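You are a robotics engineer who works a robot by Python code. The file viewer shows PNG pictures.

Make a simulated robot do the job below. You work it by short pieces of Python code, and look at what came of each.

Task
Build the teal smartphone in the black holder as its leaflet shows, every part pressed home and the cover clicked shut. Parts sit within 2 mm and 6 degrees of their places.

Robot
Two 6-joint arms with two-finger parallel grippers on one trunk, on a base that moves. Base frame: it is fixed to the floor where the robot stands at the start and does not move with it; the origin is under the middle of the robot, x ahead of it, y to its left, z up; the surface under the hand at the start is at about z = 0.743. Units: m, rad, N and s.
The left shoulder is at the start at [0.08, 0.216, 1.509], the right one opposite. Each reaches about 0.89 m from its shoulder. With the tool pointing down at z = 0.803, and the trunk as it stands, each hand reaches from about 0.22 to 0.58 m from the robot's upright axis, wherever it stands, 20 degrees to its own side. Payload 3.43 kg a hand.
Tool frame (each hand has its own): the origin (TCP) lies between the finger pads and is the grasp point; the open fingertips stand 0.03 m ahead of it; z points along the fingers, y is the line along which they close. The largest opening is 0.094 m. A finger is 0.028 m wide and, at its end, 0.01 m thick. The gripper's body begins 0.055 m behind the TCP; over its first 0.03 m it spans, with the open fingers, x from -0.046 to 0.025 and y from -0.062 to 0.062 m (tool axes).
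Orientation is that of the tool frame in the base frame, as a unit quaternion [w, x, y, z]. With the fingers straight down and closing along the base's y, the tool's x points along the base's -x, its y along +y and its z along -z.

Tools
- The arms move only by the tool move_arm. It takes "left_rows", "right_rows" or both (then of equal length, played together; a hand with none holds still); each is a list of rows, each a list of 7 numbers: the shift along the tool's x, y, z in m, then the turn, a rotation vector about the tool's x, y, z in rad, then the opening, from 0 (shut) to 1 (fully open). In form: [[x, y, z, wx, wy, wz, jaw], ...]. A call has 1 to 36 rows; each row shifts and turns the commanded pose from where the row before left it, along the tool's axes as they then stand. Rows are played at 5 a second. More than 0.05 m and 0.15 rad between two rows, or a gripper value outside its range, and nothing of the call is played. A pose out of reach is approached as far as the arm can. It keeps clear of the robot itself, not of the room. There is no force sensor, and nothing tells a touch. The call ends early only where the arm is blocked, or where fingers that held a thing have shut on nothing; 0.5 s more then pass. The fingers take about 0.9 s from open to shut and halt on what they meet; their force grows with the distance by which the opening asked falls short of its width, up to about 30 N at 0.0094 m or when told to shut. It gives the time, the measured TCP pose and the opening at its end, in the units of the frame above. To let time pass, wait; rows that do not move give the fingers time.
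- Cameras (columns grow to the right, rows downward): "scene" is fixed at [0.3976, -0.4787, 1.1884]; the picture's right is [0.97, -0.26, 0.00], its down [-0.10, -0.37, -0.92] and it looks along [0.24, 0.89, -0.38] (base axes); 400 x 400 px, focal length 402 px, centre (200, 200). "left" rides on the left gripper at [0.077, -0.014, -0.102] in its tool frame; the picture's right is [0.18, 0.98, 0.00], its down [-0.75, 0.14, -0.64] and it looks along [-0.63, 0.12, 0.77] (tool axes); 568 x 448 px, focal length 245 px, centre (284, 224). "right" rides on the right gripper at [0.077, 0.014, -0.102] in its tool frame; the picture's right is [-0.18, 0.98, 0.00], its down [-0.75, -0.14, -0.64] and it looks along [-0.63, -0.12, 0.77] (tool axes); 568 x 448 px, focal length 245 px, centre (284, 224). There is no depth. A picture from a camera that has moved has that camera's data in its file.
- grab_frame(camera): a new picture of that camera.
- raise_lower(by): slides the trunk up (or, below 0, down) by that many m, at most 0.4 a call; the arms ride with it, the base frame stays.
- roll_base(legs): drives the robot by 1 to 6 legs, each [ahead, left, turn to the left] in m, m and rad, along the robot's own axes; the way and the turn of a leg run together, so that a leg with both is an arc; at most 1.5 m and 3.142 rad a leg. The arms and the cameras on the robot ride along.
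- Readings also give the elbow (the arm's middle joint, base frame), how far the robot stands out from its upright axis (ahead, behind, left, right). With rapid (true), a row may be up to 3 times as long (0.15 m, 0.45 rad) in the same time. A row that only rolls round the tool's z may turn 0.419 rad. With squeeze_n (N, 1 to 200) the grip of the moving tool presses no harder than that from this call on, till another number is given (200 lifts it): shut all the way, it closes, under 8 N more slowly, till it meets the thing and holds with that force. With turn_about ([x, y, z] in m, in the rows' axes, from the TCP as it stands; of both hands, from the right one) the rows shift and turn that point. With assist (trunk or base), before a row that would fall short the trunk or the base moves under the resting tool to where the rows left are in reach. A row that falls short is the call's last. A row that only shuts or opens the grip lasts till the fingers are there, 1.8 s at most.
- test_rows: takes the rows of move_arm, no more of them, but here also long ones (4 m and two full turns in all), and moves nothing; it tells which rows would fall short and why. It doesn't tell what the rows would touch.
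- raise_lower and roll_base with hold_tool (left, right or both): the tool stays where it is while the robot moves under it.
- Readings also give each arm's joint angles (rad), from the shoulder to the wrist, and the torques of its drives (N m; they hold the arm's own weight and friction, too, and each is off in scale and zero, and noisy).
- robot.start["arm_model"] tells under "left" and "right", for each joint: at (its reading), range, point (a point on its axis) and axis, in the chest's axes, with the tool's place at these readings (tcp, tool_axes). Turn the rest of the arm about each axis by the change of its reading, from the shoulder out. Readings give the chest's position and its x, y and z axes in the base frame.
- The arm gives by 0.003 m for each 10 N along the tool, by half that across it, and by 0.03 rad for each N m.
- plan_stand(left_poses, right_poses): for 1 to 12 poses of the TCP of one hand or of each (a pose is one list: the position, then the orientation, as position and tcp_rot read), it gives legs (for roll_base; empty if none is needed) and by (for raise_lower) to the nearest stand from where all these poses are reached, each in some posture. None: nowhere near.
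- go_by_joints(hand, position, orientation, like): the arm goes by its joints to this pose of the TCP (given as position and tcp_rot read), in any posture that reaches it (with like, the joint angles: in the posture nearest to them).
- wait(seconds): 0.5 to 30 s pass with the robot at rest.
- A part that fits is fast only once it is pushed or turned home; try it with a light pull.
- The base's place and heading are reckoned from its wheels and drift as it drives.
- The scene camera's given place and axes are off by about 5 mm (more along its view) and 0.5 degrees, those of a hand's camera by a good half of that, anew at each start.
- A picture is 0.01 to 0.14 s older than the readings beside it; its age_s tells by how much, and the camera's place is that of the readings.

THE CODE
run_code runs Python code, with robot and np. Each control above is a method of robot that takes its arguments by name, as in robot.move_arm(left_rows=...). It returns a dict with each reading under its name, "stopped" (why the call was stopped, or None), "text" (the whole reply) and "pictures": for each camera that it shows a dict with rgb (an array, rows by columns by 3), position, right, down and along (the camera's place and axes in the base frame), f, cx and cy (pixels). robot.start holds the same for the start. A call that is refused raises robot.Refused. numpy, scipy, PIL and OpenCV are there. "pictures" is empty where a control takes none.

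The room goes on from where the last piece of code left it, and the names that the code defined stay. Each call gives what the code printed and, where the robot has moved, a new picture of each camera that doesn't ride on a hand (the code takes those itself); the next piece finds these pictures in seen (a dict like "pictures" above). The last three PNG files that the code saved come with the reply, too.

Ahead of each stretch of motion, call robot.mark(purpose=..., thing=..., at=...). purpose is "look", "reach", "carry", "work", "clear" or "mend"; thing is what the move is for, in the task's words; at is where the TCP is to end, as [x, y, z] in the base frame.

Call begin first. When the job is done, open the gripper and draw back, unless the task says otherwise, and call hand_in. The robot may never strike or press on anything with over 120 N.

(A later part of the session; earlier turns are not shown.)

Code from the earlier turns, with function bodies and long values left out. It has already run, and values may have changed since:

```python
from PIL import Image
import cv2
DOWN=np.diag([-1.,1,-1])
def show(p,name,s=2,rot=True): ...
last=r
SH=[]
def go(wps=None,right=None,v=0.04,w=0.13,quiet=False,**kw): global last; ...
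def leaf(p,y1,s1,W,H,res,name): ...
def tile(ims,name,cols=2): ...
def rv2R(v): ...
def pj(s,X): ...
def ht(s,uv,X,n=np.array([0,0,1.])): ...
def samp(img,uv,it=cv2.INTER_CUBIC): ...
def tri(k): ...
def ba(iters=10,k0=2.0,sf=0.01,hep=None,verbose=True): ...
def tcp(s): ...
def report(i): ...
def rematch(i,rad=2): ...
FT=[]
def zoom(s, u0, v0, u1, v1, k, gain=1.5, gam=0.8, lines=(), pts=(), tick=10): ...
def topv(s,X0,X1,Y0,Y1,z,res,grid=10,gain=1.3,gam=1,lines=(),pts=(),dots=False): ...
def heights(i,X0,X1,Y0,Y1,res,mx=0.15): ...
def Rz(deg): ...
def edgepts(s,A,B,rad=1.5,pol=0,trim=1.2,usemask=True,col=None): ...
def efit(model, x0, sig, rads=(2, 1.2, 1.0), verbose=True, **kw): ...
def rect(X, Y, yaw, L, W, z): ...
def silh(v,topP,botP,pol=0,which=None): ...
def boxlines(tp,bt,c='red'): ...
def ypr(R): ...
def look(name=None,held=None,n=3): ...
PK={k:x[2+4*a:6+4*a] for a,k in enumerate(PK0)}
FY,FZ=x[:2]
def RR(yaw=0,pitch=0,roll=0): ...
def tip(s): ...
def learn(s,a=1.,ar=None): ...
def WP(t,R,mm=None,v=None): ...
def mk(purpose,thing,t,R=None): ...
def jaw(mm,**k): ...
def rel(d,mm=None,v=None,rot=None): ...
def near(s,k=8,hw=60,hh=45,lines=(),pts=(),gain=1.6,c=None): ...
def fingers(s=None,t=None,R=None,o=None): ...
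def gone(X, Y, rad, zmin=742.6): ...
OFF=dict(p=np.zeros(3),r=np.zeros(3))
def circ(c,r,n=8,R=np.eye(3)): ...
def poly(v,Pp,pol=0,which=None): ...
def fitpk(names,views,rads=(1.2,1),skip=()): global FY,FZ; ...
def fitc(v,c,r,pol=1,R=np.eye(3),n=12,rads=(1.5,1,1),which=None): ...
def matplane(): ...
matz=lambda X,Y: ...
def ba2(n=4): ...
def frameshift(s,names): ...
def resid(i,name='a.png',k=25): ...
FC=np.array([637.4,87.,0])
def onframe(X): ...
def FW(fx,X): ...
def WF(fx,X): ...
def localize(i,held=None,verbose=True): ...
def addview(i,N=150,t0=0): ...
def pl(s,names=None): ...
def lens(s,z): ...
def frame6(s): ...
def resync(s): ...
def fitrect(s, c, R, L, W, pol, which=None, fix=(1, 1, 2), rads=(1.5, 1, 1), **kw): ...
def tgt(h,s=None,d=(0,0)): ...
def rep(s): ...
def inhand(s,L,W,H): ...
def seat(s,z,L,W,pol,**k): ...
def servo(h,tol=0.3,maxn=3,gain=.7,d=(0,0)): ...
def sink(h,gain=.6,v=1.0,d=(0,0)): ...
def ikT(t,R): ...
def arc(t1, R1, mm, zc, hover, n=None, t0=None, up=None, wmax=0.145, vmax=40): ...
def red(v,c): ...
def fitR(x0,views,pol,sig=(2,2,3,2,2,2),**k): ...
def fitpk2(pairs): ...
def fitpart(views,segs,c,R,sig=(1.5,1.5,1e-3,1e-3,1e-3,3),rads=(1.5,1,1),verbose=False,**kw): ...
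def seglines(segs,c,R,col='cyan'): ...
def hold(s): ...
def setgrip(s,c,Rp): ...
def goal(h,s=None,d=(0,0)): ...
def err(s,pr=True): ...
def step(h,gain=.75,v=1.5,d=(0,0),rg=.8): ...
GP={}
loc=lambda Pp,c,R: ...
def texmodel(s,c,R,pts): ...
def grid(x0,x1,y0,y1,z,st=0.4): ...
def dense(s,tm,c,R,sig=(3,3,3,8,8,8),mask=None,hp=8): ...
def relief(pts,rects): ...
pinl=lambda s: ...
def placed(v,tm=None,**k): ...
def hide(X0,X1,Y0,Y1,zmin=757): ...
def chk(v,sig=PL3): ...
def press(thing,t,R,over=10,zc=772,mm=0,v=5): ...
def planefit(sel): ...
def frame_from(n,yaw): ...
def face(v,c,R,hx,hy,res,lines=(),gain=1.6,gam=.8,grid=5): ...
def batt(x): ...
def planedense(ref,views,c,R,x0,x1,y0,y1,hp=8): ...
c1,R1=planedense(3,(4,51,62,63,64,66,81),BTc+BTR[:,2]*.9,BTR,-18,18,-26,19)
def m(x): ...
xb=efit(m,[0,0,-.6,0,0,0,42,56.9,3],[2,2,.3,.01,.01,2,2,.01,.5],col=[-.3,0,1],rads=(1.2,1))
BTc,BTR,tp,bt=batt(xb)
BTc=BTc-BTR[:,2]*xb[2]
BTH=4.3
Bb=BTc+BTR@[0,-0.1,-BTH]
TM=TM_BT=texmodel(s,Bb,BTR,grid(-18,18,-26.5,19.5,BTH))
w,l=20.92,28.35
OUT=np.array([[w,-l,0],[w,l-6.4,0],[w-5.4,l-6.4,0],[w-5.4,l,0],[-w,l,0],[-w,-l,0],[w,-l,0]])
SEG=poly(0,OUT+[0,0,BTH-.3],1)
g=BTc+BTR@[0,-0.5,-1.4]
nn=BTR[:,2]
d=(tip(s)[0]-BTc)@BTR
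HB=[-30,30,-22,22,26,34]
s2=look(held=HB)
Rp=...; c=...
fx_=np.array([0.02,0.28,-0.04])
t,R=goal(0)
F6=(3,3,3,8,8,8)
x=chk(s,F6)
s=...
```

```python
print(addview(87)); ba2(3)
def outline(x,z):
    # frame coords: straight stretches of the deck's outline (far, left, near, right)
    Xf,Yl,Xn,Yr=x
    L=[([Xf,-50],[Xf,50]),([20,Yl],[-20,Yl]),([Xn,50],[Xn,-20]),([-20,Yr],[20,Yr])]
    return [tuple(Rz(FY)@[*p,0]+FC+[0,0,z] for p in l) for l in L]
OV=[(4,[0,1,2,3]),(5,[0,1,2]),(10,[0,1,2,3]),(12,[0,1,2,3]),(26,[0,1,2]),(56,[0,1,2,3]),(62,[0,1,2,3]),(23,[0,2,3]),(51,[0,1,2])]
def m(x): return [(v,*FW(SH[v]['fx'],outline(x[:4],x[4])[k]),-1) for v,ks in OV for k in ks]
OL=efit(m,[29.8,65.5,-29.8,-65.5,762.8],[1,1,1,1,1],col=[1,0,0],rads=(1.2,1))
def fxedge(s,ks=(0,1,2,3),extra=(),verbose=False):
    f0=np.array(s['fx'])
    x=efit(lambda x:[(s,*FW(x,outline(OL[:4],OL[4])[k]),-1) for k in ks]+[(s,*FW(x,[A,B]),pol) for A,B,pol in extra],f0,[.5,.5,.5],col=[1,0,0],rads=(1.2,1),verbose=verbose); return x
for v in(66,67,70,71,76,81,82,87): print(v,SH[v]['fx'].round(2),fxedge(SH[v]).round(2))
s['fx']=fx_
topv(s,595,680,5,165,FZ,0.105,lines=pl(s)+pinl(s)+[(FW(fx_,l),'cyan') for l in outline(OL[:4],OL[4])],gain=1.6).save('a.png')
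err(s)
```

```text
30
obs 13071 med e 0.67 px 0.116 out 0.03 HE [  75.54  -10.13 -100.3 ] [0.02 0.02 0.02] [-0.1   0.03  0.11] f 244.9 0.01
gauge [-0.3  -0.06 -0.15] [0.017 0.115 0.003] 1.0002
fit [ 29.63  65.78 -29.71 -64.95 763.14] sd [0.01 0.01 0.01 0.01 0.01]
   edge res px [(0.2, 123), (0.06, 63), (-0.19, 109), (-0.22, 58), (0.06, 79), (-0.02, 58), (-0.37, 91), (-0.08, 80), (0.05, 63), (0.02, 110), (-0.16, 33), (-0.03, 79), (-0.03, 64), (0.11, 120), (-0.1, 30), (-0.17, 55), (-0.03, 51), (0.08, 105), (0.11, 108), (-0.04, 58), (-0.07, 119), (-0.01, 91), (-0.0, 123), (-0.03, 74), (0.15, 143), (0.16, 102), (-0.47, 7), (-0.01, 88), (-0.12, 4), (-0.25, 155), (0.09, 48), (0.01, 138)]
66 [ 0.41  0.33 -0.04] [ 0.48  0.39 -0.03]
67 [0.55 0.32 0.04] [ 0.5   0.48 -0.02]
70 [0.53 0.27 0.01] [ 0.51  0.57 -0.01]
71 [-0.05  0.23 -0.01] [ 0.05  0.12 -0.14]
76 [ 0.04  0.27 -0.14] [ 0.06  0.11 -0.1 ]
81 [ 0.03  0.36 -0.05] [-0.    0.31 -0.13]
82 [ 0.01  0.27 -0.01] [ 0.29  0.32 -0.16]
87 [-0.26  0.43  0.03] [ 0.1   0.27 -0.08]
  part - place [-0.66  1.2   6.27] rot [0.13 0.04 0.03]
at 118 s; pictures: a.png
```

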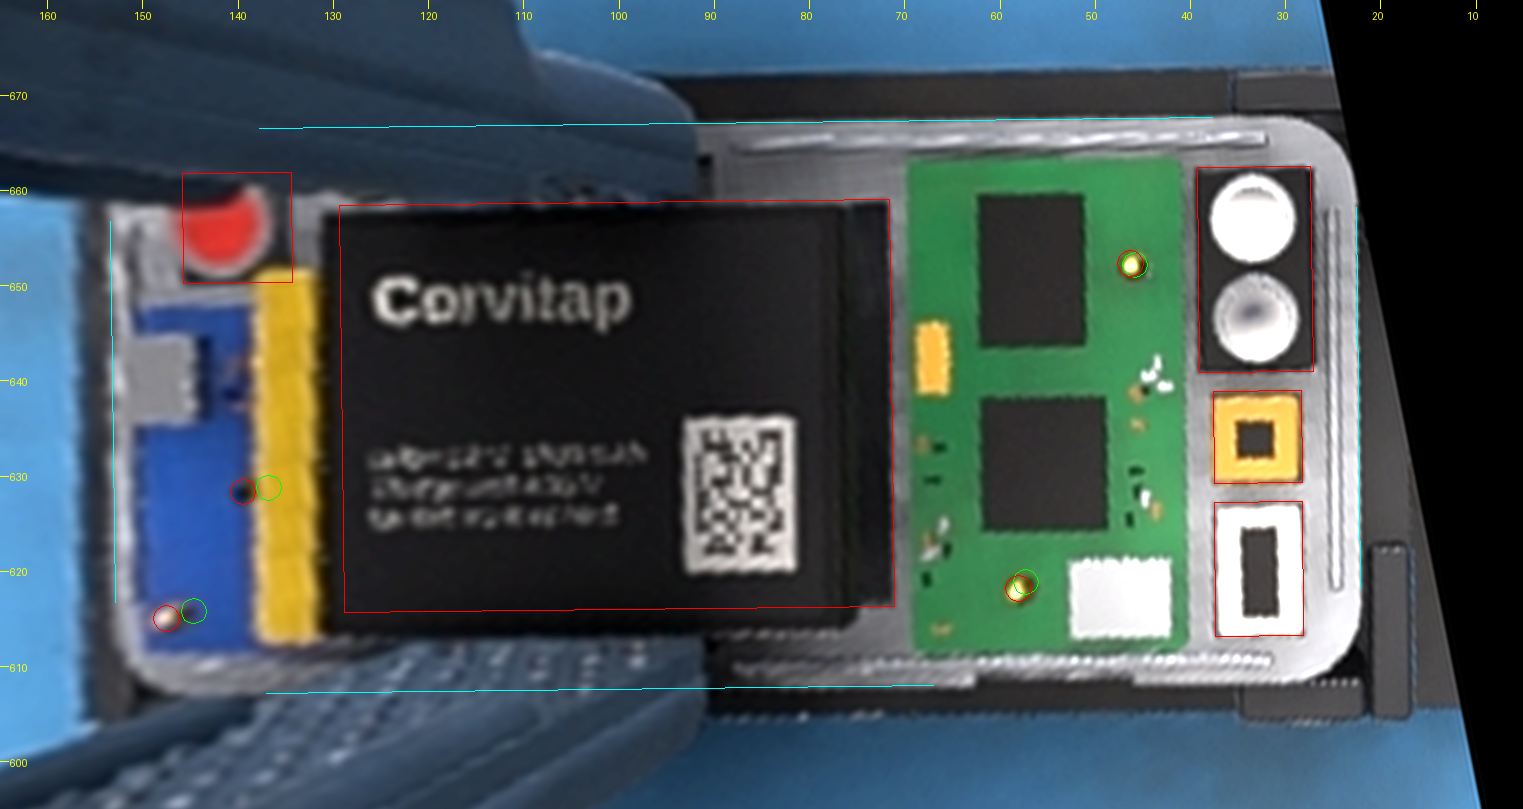

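```python
_look=look; FXFIX=np.array([0.05,0.27,-0.05])
def look(name=None,held=None,n=3):
    s=_look(name,held,n); s['fxf']=s['fx'].copy()
    if FXFIX is not None: s['fx']=FXFIX.copy()
    try: s['fxe']=fxedge(s); print('  fx edge',s['fxe'].round(2))
    except Exception as ex: s['fxe']=s['fx']
    if FXFIX is None: s['fx']=s['fxe']
    return s
s=step(2.6,gain=.55,v=2)
s=step(0.8,gain=.5)
e,r_=err(s,False)
if np.abs(e[:2]).max()<0.6: s=step(-1.3,gain=.4,v=1.0); chk(s,F6)
near(s,8,70,65,lines=pl(s)+seglines(SEG,*hold(s)),gain=1.8).save('b.png')
```

```text
shot 88
  tip [636.8  100.53 767.88] sd [0.04 0.02 0.06] ypr [90.64  0.11 -0.14] | -cmd [-0.67  0.8   1.58] -read [-2.2  1.5 -0.6] | n 73 8 e 0.68 fx [-0.19  0.39 -0.04]
  fx edge [ 0.04  0.28 -0.09]
  part - place [-0.63  0.15  1.51] rot [ 0.07 -0.05 -0.03]
  open 0.0416 None [-0.38, 5.68, -0.79, 6.28, 0.31, -0.22, -0.07]
shot 89
  tip [636.85 100.44 767.75] sd [0.04 0.02 0.06] ypr [90.63  0.13 -0.11] | -cmd [-0.94  0.79  2.16] -read [-2.1  1.5 -0.5] | n 71 8 e 0.66 fx [-0.12  0.34 -0.09]
  fx edge [ 0.06  0.27 -0.08]
  part - place [-0.59  0.06  1.38] rot [ 0.09 -0.02 -0.04]
  open 0.0416 None [-0.1, 6.19, -0.71, 5.95, 0.3, -0.16, -0.08]
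shot 90
  tip [637.1  100.43 765.38] sd [0.04 0.02 0.06] ypr [90.63  0.1  -0.14] | -cmd [-0.92  0.8   2.48] -read [-1.2  1.3  0.3] | n 71 6 e 0.72 fx [-0.08  0.36 -0.1 ]
  fx edge [-0.05  0.3  -0.03]
  part - place [-0.33  0.05 -0.99] rot [ 0.05 -0.06 -0.04]
  open 0.0416 None [0.11, 5.96, -0.81, 5.9, 0.37, -0.27, -0.12]
  slip [-0.02  0.08 -0.15  0.13 -0.13 -0.03] 0.25
at 120 s; pictures: scene, b.png
```

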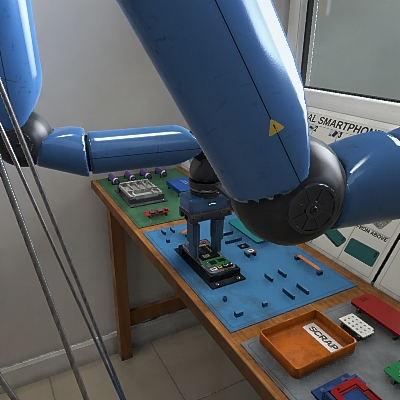

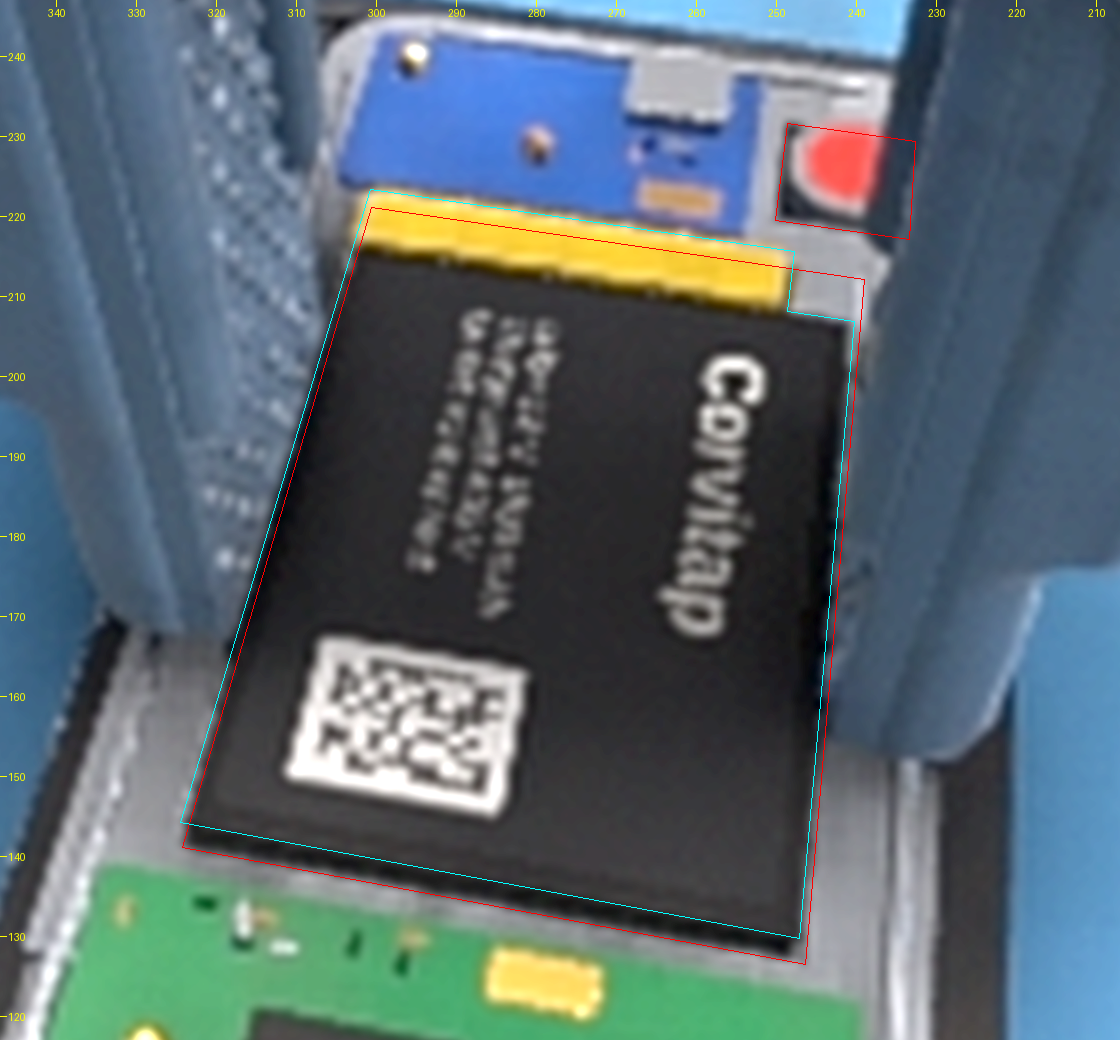

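```python
FXFIX=None
jaw(47,quiet=True); s=look(held=HB); x=placed(s)
hide(614,660,69,131)
if x[2]<-1.6 and np.abs(x[3:5]).max()<1:
    OFF['p']=np.array([-0.6,0.7,2.0])
    s=press('battery',[637.3,99,765.4],RR(90.7),zc=770,mm=16); placed(s,mask=np.abs(TM['pts'][...,0]+2)<4.5)
show(s,'a.png')
tile([topv(v,726,762,102,132,744.6,0.08,5,gain=2.4,gam=.7) for v in(3,43,66,87)],'b.png',4)
leaf(SH[0],0.06,0.19,0.09,0.09,0.00012,'c1.png');leaf(SH[1],0.06,0.19,0.09,0.09,0.00012,'c2.png')
tile([Image.open('c1.png'),Image.open('c2.png')],'c.png'); import os; os.remove('c1.png'); os.remove('c2.png')
```

```text
shot 91
  tip [637.25 100.37 765.37] sd [0.04 0.02 0.06] ypr [90.62  0.06 -0.11] | -cmd [-0.77  0.74  2.46] -read [-1.3  1.3  0.3] | n 65 4 e 0.72 fx [-0.22  0.3  -0.28]
  fx edge [-0.31  0.25 -0.03]
  placed off [ 0.12  0.01 -2.27 -0.02 -0.94 -0.12] sd [0.02 0.06 0.1  0.14 0.15 0.04] 0.22
shot 92
  tip [637.24  99.39 765.87] sd [0.04 0.02 0.04] ypr [90.62  0.06 -0.04] | -cmd [-0.66  1.09 12.47] -read [-1.7  1.  -0.2] | n 79 7 e 0.68 fx [-0.35  0.33  0.07]
  fx edge [-0.26  0.23 -0.03]
  torque [-0.3 -7.   0.  -6.9  0.4  1.2 -0. ] None 0.0166
  placed off [ 0.1  -0.05 -2.17  0.26 -0.66 -0.08] sd [0.08 0.26 0.42 0.39 0.84 0.08] 0.35
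at 123 s; pictures: scene, a.png, b.png, c.png
```

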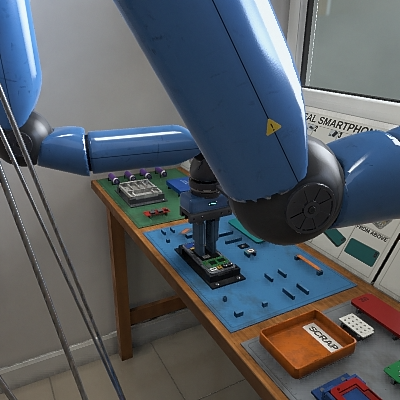

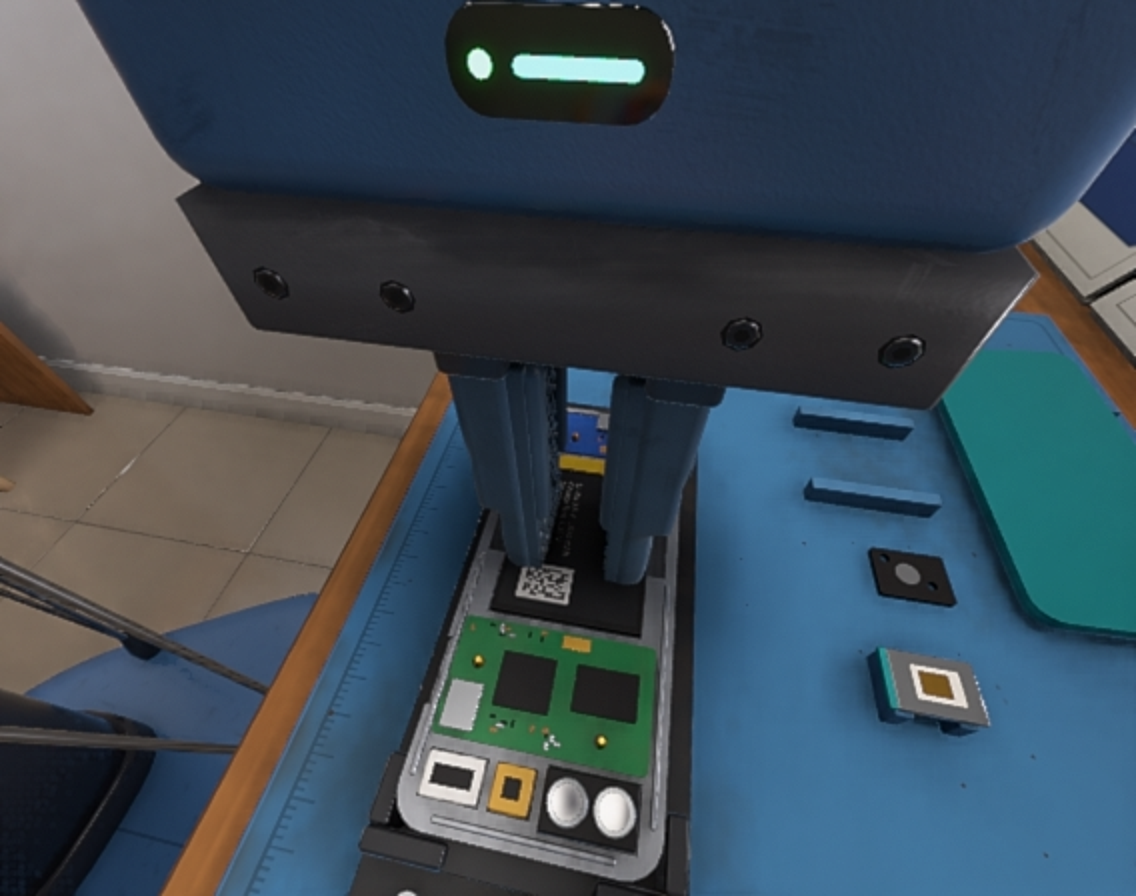

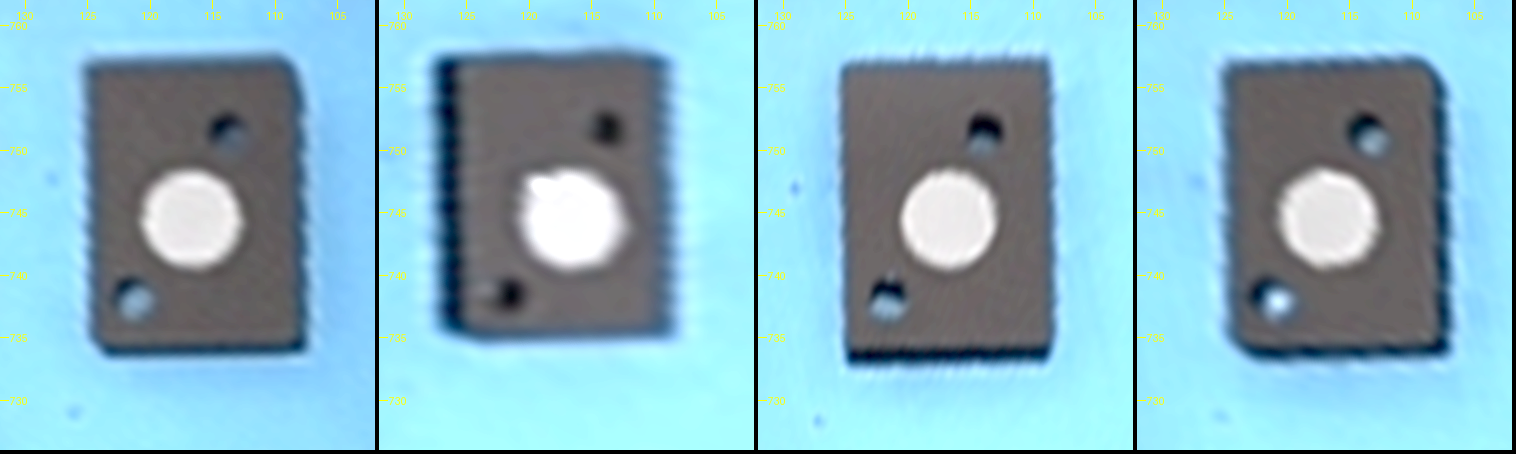

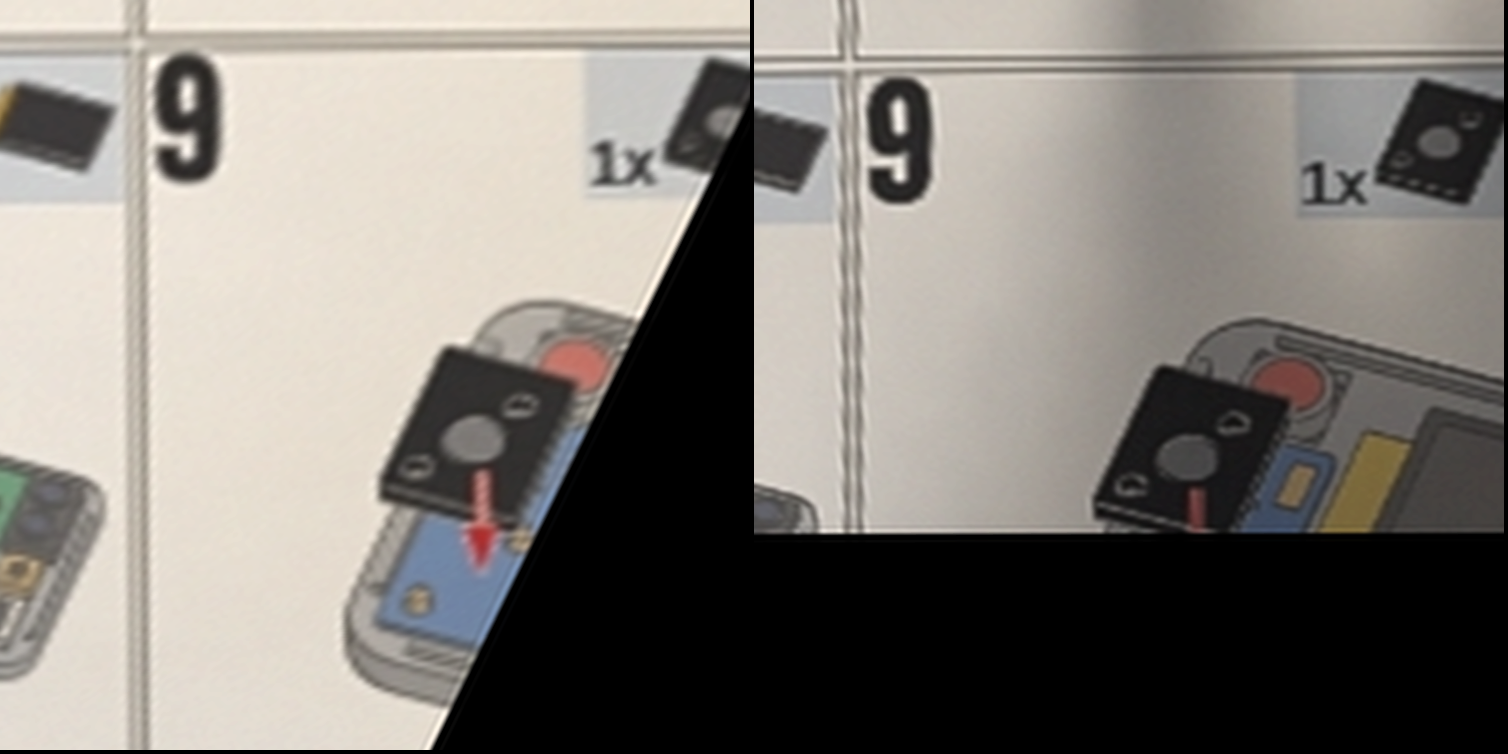

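```python
def m(x):
    out=[]
    for v in(3,5,6,43,66,87,92): out+=silh(v,rect(*x[:5],x[5]),rect(*x[:5],x[6]),1)
    return out
SP=efit(m,[745.8,116.9,0.8,22.8,16.5,744.6,742.2],[3,3,5,2,2,2,.1],col=[0,0,1],rads=(1.5,1))
DM=efit(lambda x:sum([poly(v,circ(x[:3],x[3],12),-1) for v in(3,5,6,43,66,87,92)],[]),[744.5,116.75,744.7,3.9],[2,2,2,1],trim=.2,rads=(1.2,1),verbose=False); print(DM,matz(745,117))
SPc=np.array([SP[0],SP[1],742.2]); SPR=Rz(SP[2]); R=RR(SP[2]); g=SPc+[-2.2,0,1.1]
OFF['p']=np.array([0.3,0,1.4]); OFF['r']=np.zeros(3)
mk('reach','speaker',g,R)
go(arc(g,R,22,783,11),w=0.149)
FXFIX=SH[-1]['fx'].copy()
s=look('a.png'); print(addview(len(SH)-1)); ba2(3); print(tip(s)[0],ypr(tip(s)[1]))
holes=[(738.25,121.55),(751.4,113.9)]
tile([topv(v,726,762,102,132,744.6,0.08,5,gain=2.4,gam=.7,lines=boxlines(rect(*SP[:6]),rect(*SP[:5],SP[6]))+[(circ([*h,744.5],1.65,16),'yellow') for h in holes]) for v in(3,66,87,len(SH)-1)]+[topv(v,715,775,95,152,751.2,0.15,10,lines=fingers(t=[*g[:2],751.2],R=R,o=22)) for v in(3,5,87)],'b.png',4)
```

```text
fit [745.98 116.7    1.11  23.04  16.95 744.36 742.22] sd [0.01 0.01 0.07 0.04 0.03 0.03 0.03]
   edge res px [(-0.18, 21), (0.02, 33), (-0.06, 23), (-0.05, 32), (0.12, 14), (0.1, 15), (-0.02, 14), (0.14, 15), (0.08, 10), (0.04, 19), (0.13, 10), (0.09, 18), (0.07, 14), (0.07, 27), (0.12, 12), (-0.03, 27), (-0.03, 34), (-0.02, 35), (0.0, 34), (0.05, 33), (0.02, 23), (-0.04, 33), (-0.01, 22), (-0.03, 36), (0.03, 23), (-0.05, 34), (-0.01, 22), (-0.05, 36)]
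[744.49689211 116.6950649  744.561419     3.75522305] 742.1943970551032
left t 126.1 n 16 T [0.7441 0.1181 0.7845] err mm [0.6 1.4 1.8] deg [-0.24 -0.09  0.32] open 0.0226  
shot 93
  tip [743.82 116.82 754.4 ] sd [0.04 0.02 0.07] ypr [ 1.4  -0.17 -0.09] | -cmd [0.35 0.13 1.5 ] -read [ 0.2  1.1 -0.4] | n 86 0 e 1.3 fx [-0.26  0.23 -0.03]
  fx edge [-0.01  0.09  0.01]
84
obs 13801 med e 0.67 px 0.116 out 0.03 HE [  75.53  -10.13 -100.3 ] [0.02 0.02 0.02] [-0.1   0.03  0.11] f 244.9 0.01
gauge [-0.41  0.03 -0.13] [0.024 0.11  0.   ] 0.9998
[743.74067327 116.83803644 754.50256747] [ 1.36843722 -0.1164086  -0.12131609]
at 126 s; pictures: scene, a.png, b.png
```

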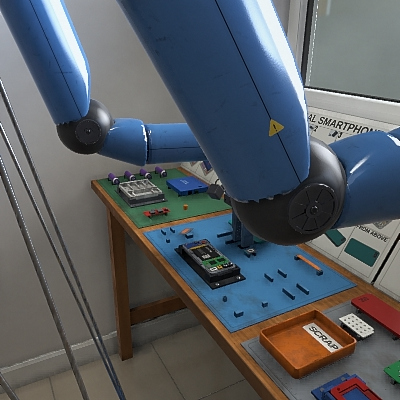

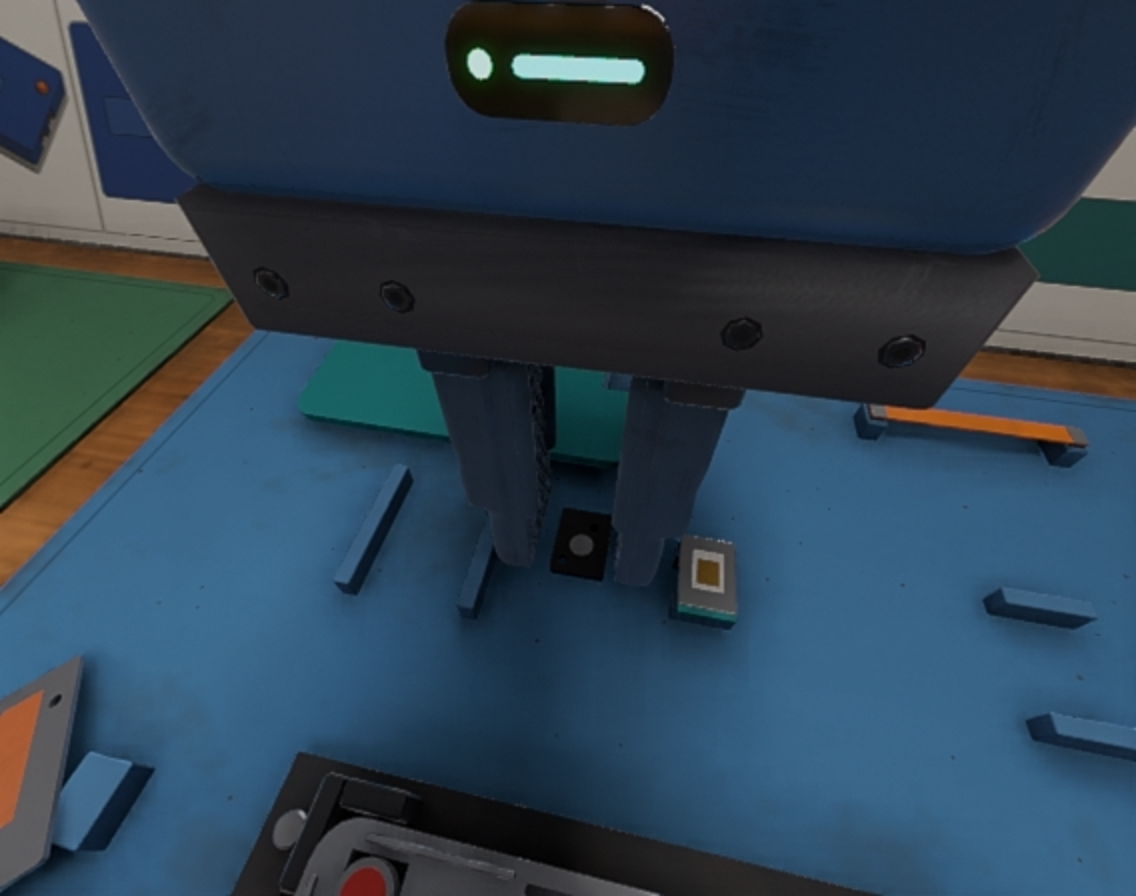

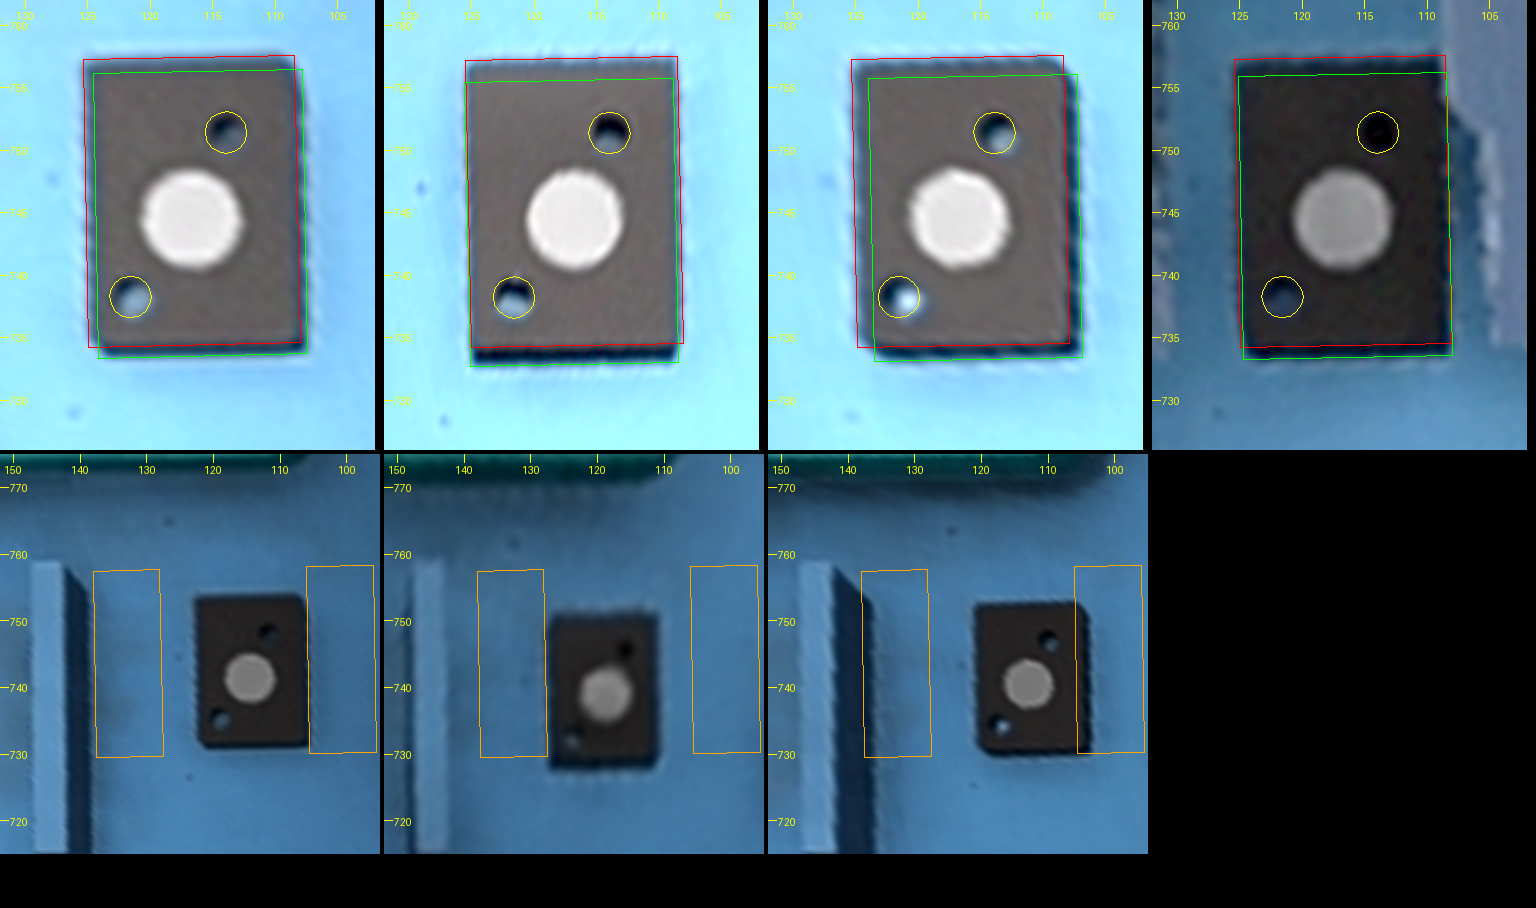

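```python
TM=TM_SP=texmodel(s,SPc,SPR,grid(-10,10,-6.5,7,2.3)); MK=TM['pts'][...,1]>-4.6
SEG=poly(0,loc(rect(*SP[:6]),SPc,SPR),1)
learn(s); go([WP(g+[0,0,2.5],R,22.5,5),WP(g,R,22.5,1.3)])
s=look()
if abs(tip(s)[0][2]-g[2])>0.5: go([rel([0,0,.6*(g[2]-tip(s)[0][2])])],quiet=True); s=look()
hide(732,760,106,127,0)
jaw(0,squeeze_n=6); HB=[-16,13,-10,10,26,32]; s2=look(held=HB)
for v in(s,s2):
    c,Rp,x,sd,e=dense(v,TM,SPc,SPR,sig=(3,3,.01,.01,.01,.1),mask=MK); print(x.round(2),sd.round(2),e)
c2,Rp2,x=fitpart(s2,[SEG[0],SEG[2]],c,Rp,sig=(1,.01,.001,.001,.001,3)); print(x.round(2))
setgrip(s2,c,Rp2); GP['R']=DOWN.copy()
tile([near(v,9,42,40,lines=seglines(SEG,c,Rp2),gain=2) for v in(s,s2)],'a.png')
PLACE=np.array([623.3,139.4,FZ+1.1]); t,R=goal(0); PLY=(3,3,.01,.01,.01,.1)
mk('carry','speaker',t+[0,0,1.5],R)
if 0.015<last['left_opening']<0.018:
    OFF['p']=np.array([-0.2,0,1.7]); OFF['r']=np.zeros(3)
    go(arc(t,R,None,780,6,vmax=34),w=0.149)
    s=look(held=HB); err(s); chk(s,PLY)
    near(s,10,60,45,lines=pl(s)+pinl(s)+seglines(SEG,*hold(s)),gain=1.8).save('b.png')
```

```text
left t 127.4 n 4 T [0.7447 0.1159 0.7739] err mm [ 1.3 -0.6  2.4] deg [ 0.07 -0.25 -0.  ] open 0.0226  
shot 94
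  tip [743.31 117.02 743.45] sd [0.02 0.02 0.02] ypr [0.87 0.15 0.32] | -cmd [-0.2   0.46  1.75] -read [1.4 0.1 0.1] | n 135 0 e 1.03 fx [-0.26  0.23 -0.03]
  fx edge [-0.15  0.13  0.  ]
left t 128.8 n 1 T [0.7448 0.1166 0.7746] err mm [1.3 0.1 3.1] deg [ 0.19 -0.15 -0.  ] open 0.0167  
shot 95
  tip [743.98 116.91 743.63] sd [0.02 0.02 0.02] ypr [0.88 0.09 0.33] | -cmd [0.47 0.35 1.93] -read [ 0.4 -0.  -1. ] | n 125 0 e 1.01 fx [-0.26  0.23 -0.03]
  fx edge [-0.1   0.13 -0.  ]
[-0.    0.01 -0.    0.    0.   -0.02] [0.02 0.02 0.01 0.01 0.01 0.1 ] 0.12939806
[ 1.54  0.53 -0.    0.   -0.    0.05] [0.04 0.03 0.01 0.01 0.01 0.1 ] 0.26077047
[ 0.11  0.    0.   -0.   -0.    0.11]
  grip [-3.53  0.28  1.44] [ 0.38  0.09 -0.33]
left t 131.0 n 9 T [0.6209 0.14   0.8018] err mm [1.1 0.7 2.1] deg [ 0.2  -0.25  0.18] open 0.0167  
shot 96
  tip [620.18 139.25 771.57] sd [0.02 0.02 0.03] ypr [0.84 0.13 0.28] | -cmd [ 0.43 -0.06  1.63] -read [0.4 1.4 0.2] | n 112 15 e 0.69 fx [-0.51  0.39  0.1 ]
  fx edge [-0.3   0.19  0.09]
  part - place [ 0.63 -0.05  5.94] rot [ 0.28 -0.13  0.17]
  slip [ 0.06 -0.01  0.    0.   -0.    0.01] 0.33
at 131 s; pictures: scene, a.png, b.png
```

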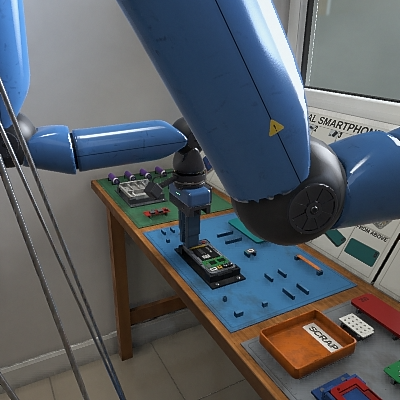

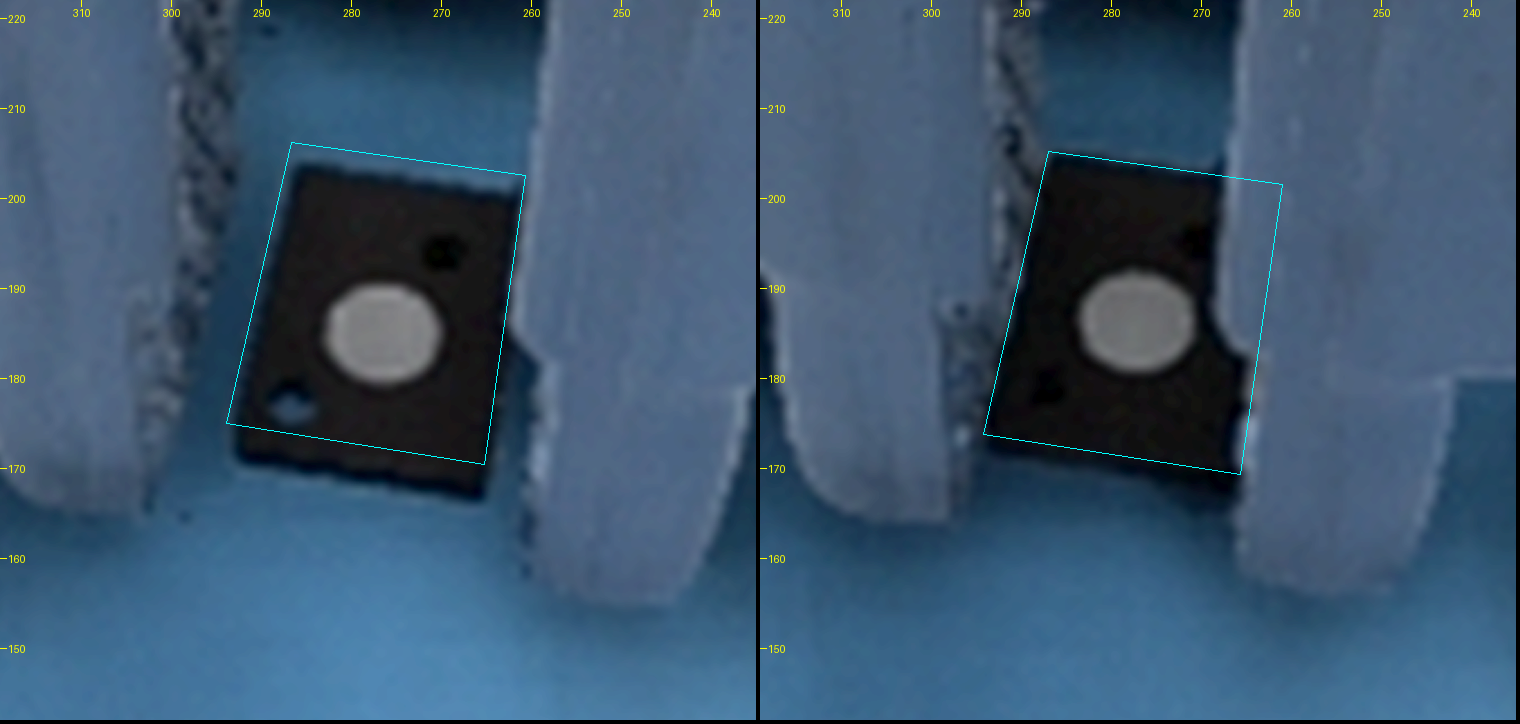

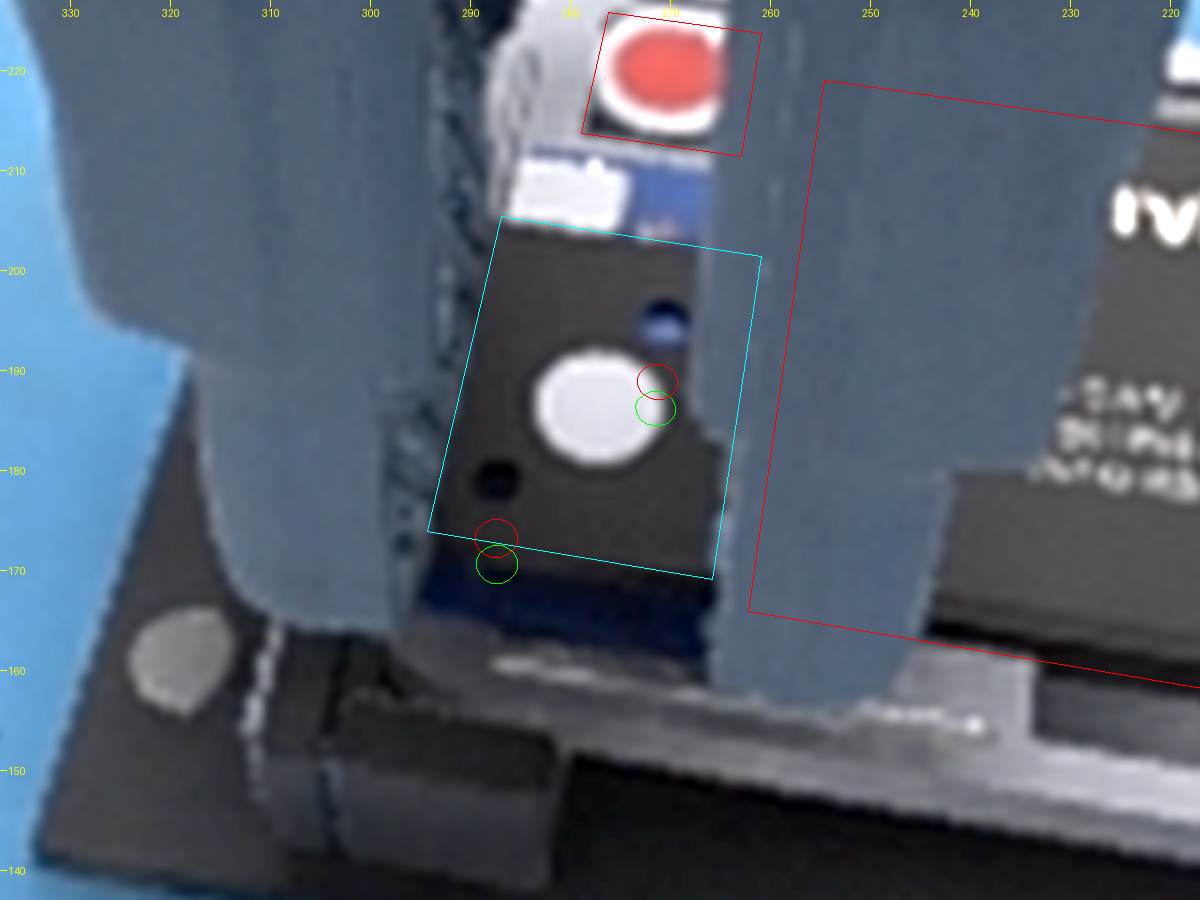

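```python
def domer(v,c): 
    x=efit(lambda x:poly(v,circ(c+[x[0],x[1],0],x[2],16),-1),[0,0,3.8],[3,3,1],rads=(1.5,1,1),trim=.15,usemask=False,verbose=False); return x
dl=loc(DM[:3],SPc,SPR)
for i in(93,94,95,96):
    v=SH[i]; c,Rp=(SPc,SPR) if i<95 else hold(v)
    x=efit(lambda x:[(v,c+Rp@[x[0]-x[2]*-3,-3,2.2],c+Rp@[x[0]-x[2]*7,7,2.2],1),(v,c+Rp@[x[1]-x[3]*7,7,0],c+Rp@[x[1]+x[3]*7,-7,0],1)],[11.5,-11.5,0,0],[1,1,.1,.1],rads=(1.2,1),usemask=False,verbose=False,col=[0,0,1])
    hs=[fitc(v,c+Rp@[*h,2.2],1.65,1,n=8,rads=(1,1))[0]-c for h in((-7.64,4.95),(5.46,-2.96))]
    print(i,'dome',domer(v,c+Rp@dl).round(3),'ends',x.round(3),(x[0]-x[1]).round(2),'holes',[(Rp.T@h)[:2].round(2) for h in hs])
tile([near(SH[i],16,24,26,gain=3.5,c=hold(SH[i])[0]) for i in(95,96)],'a.png')
```

```text
93 dome [-0.035  0.039  3.737] ends [ 11.428 -11.557  -0.014   0.002] 22.99 holes [array([-7.64,  4.95]), array([ 5.52, -2.97])]
94 dome [-0.032  0.009  3.731] ends [ 11.473 -11.562  -0.007  -0.   ] 23.03 holes [array([-7.64,  4.95]), array([ 5.64, -3.01])]
95 dome [ 0.022 -0.074  3.785] ends [ 11.536 -11.776   0.     -0.015] 23.31 holes [array([-7.64,  4.95]), array([ 5.83, -3.34])]
96 dome [ 0.048 -0.071  3.787] ends [ 11.506 -11.5     0.01    0.   ] 23.01 holes [array([-7.42,  5.06]), array([ 5.9, -3.2])]
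at 131 s; pictures: a.png
```

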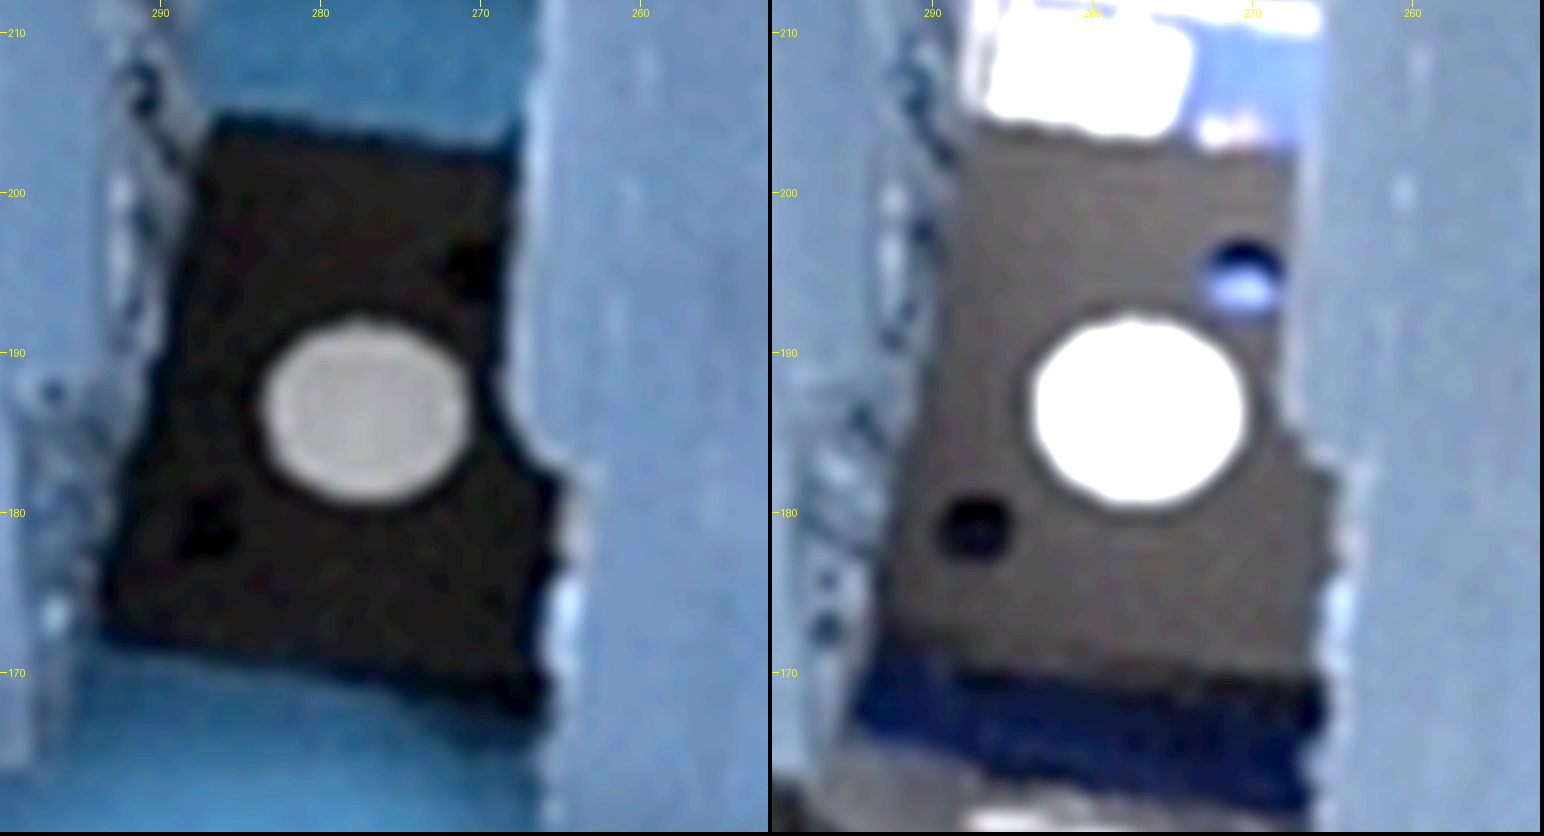

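```python
GP['c']=np.array([-2.72,0.1,0.04]); FXFIX=np.array([-0.33,0.28,0.06]); s['fx']=FXFIX; err(s)
s=step(4.2,gain=.4,v=2)
e,r_=err(s,False)
if np.abs(e[:2]).max()<0.7: s=step(2.2,gain=.4,v=1.0); chk(s,PLY)
tile([near(s,14,27,30,lines=l,gain=2.2,c=hold(s)[0]) for l in((),pinl(s))],'b.png')
```

```text
part - place [-0.02 -0.27  7.33] rot [ 0.28 -0.13  0.07]
shot 97
  tip [619.56 139.55 768.2 ] sd [0.02 0.02 0.03] ypr [0.83 0.07 0.29] | -cmd [-0.2   0.13  1.39] -read [0.4 0.5 0.6] | n 114 14 e 0.72 fx [-0.44  0.34  0.07]
  fx edge [-0.28  0.2   0.06]
  part - place [-0.64  0.03  3.96] rot [ 0.29 -0.06  0.06]
  open 0.0167 None [0.17, 3.97, -0.8, 6.16, 0.3, -0.2, -0.1]
shot 98
  tip [619.64 139.57 766.69] sd [0.02 0.02 0.03] ypr [0.82 0.08 0.29] | -cmd [-0.37  0.16  1.64] -read [0.8 0.3 0.1] | n 110 14 e 0.71 fx [-0.44  0.34  0.09]
  fx edge [-0.28  0.19  0.07]
  part - place [-0.56  0.05  2.45] rot [ 0.29 -0.07  0.05]
  open 0.0167 None [-0.08, 4.42, -0.72, 5.97, 0.29, -0.28, -0.09]
  slip [ 0.04  0.03  0.    0.   -0.    0.01] 0.26
at 132 s; pictures: scene, b.png
```

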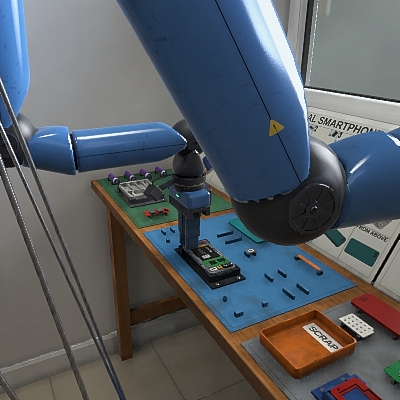

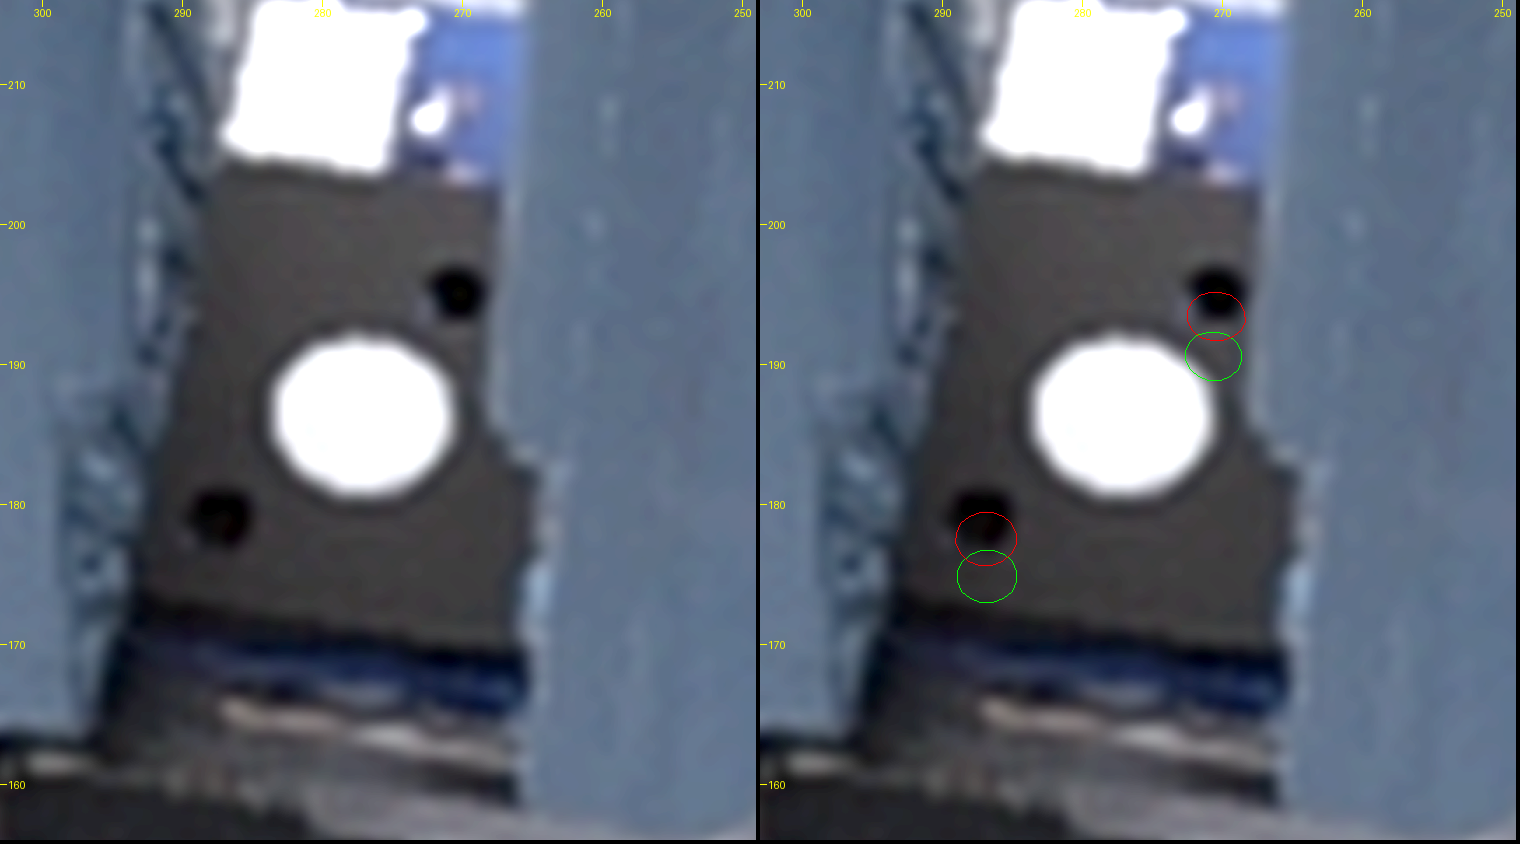

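```python
s=step(1.8,gain=.5); chk(s,PLY); e,r_=err(s,False)
if np.abs(e[:2]).max()<0.7:
    jaw(21,quiet=True); s=look(held=HB); placed(s,sig=PLY,mask=MK)
tile([near(s,14,27,30,lines=l,gain=2.2,c=hold(s)[0]) for l in((),pinl(s)+seglines(SEG,FW(s['fx'],PLACE),Rz(FY)))],'b.png')
```

```text
shot 99
  tip [619.65 139.59 766.71] sd [0.02 0.02 0.03] ypr [0.83 0.08 0.29] | -cmd [-0.63  0.19  2.31] -read [0.7 0.4 0.3] | n 110 13 e 0.73 fx [-0.43  0.34  0.08]
  fx edge [-0.28  0.2   0.07]
  part - place [-0.54  0.06  2.47] rot [ 0.29 -0.08  0.06]
  open 0.0167 None [-0.15, 4.7, -0.83, 5.73, 0.29, -0.23, -0.08]
  slip [ 0.04  0.03  0.    0.   -0.    0.01] 0.25
shot 100
  tip [620.13 139.34 766.01] sd [0.02 0.02 0.03] ypr [0.8  0.02 0.26] | -cmd [-0.16 -0.05  1.61] -read [ 0.2  0.6 -0.3] | n 105 12 e 0.77 fx [ 0.16 -0.03 -0.25]
  fx edge [-0.02 -0.09  0.08]
  placed off [ 1.05 -0.12  0.    0.   -0.    0.  ] sd [0.06 0.06 0.01 0.01 0.01 0.1 ] 0.54
at 134 s; pictures: scene, b.png
```

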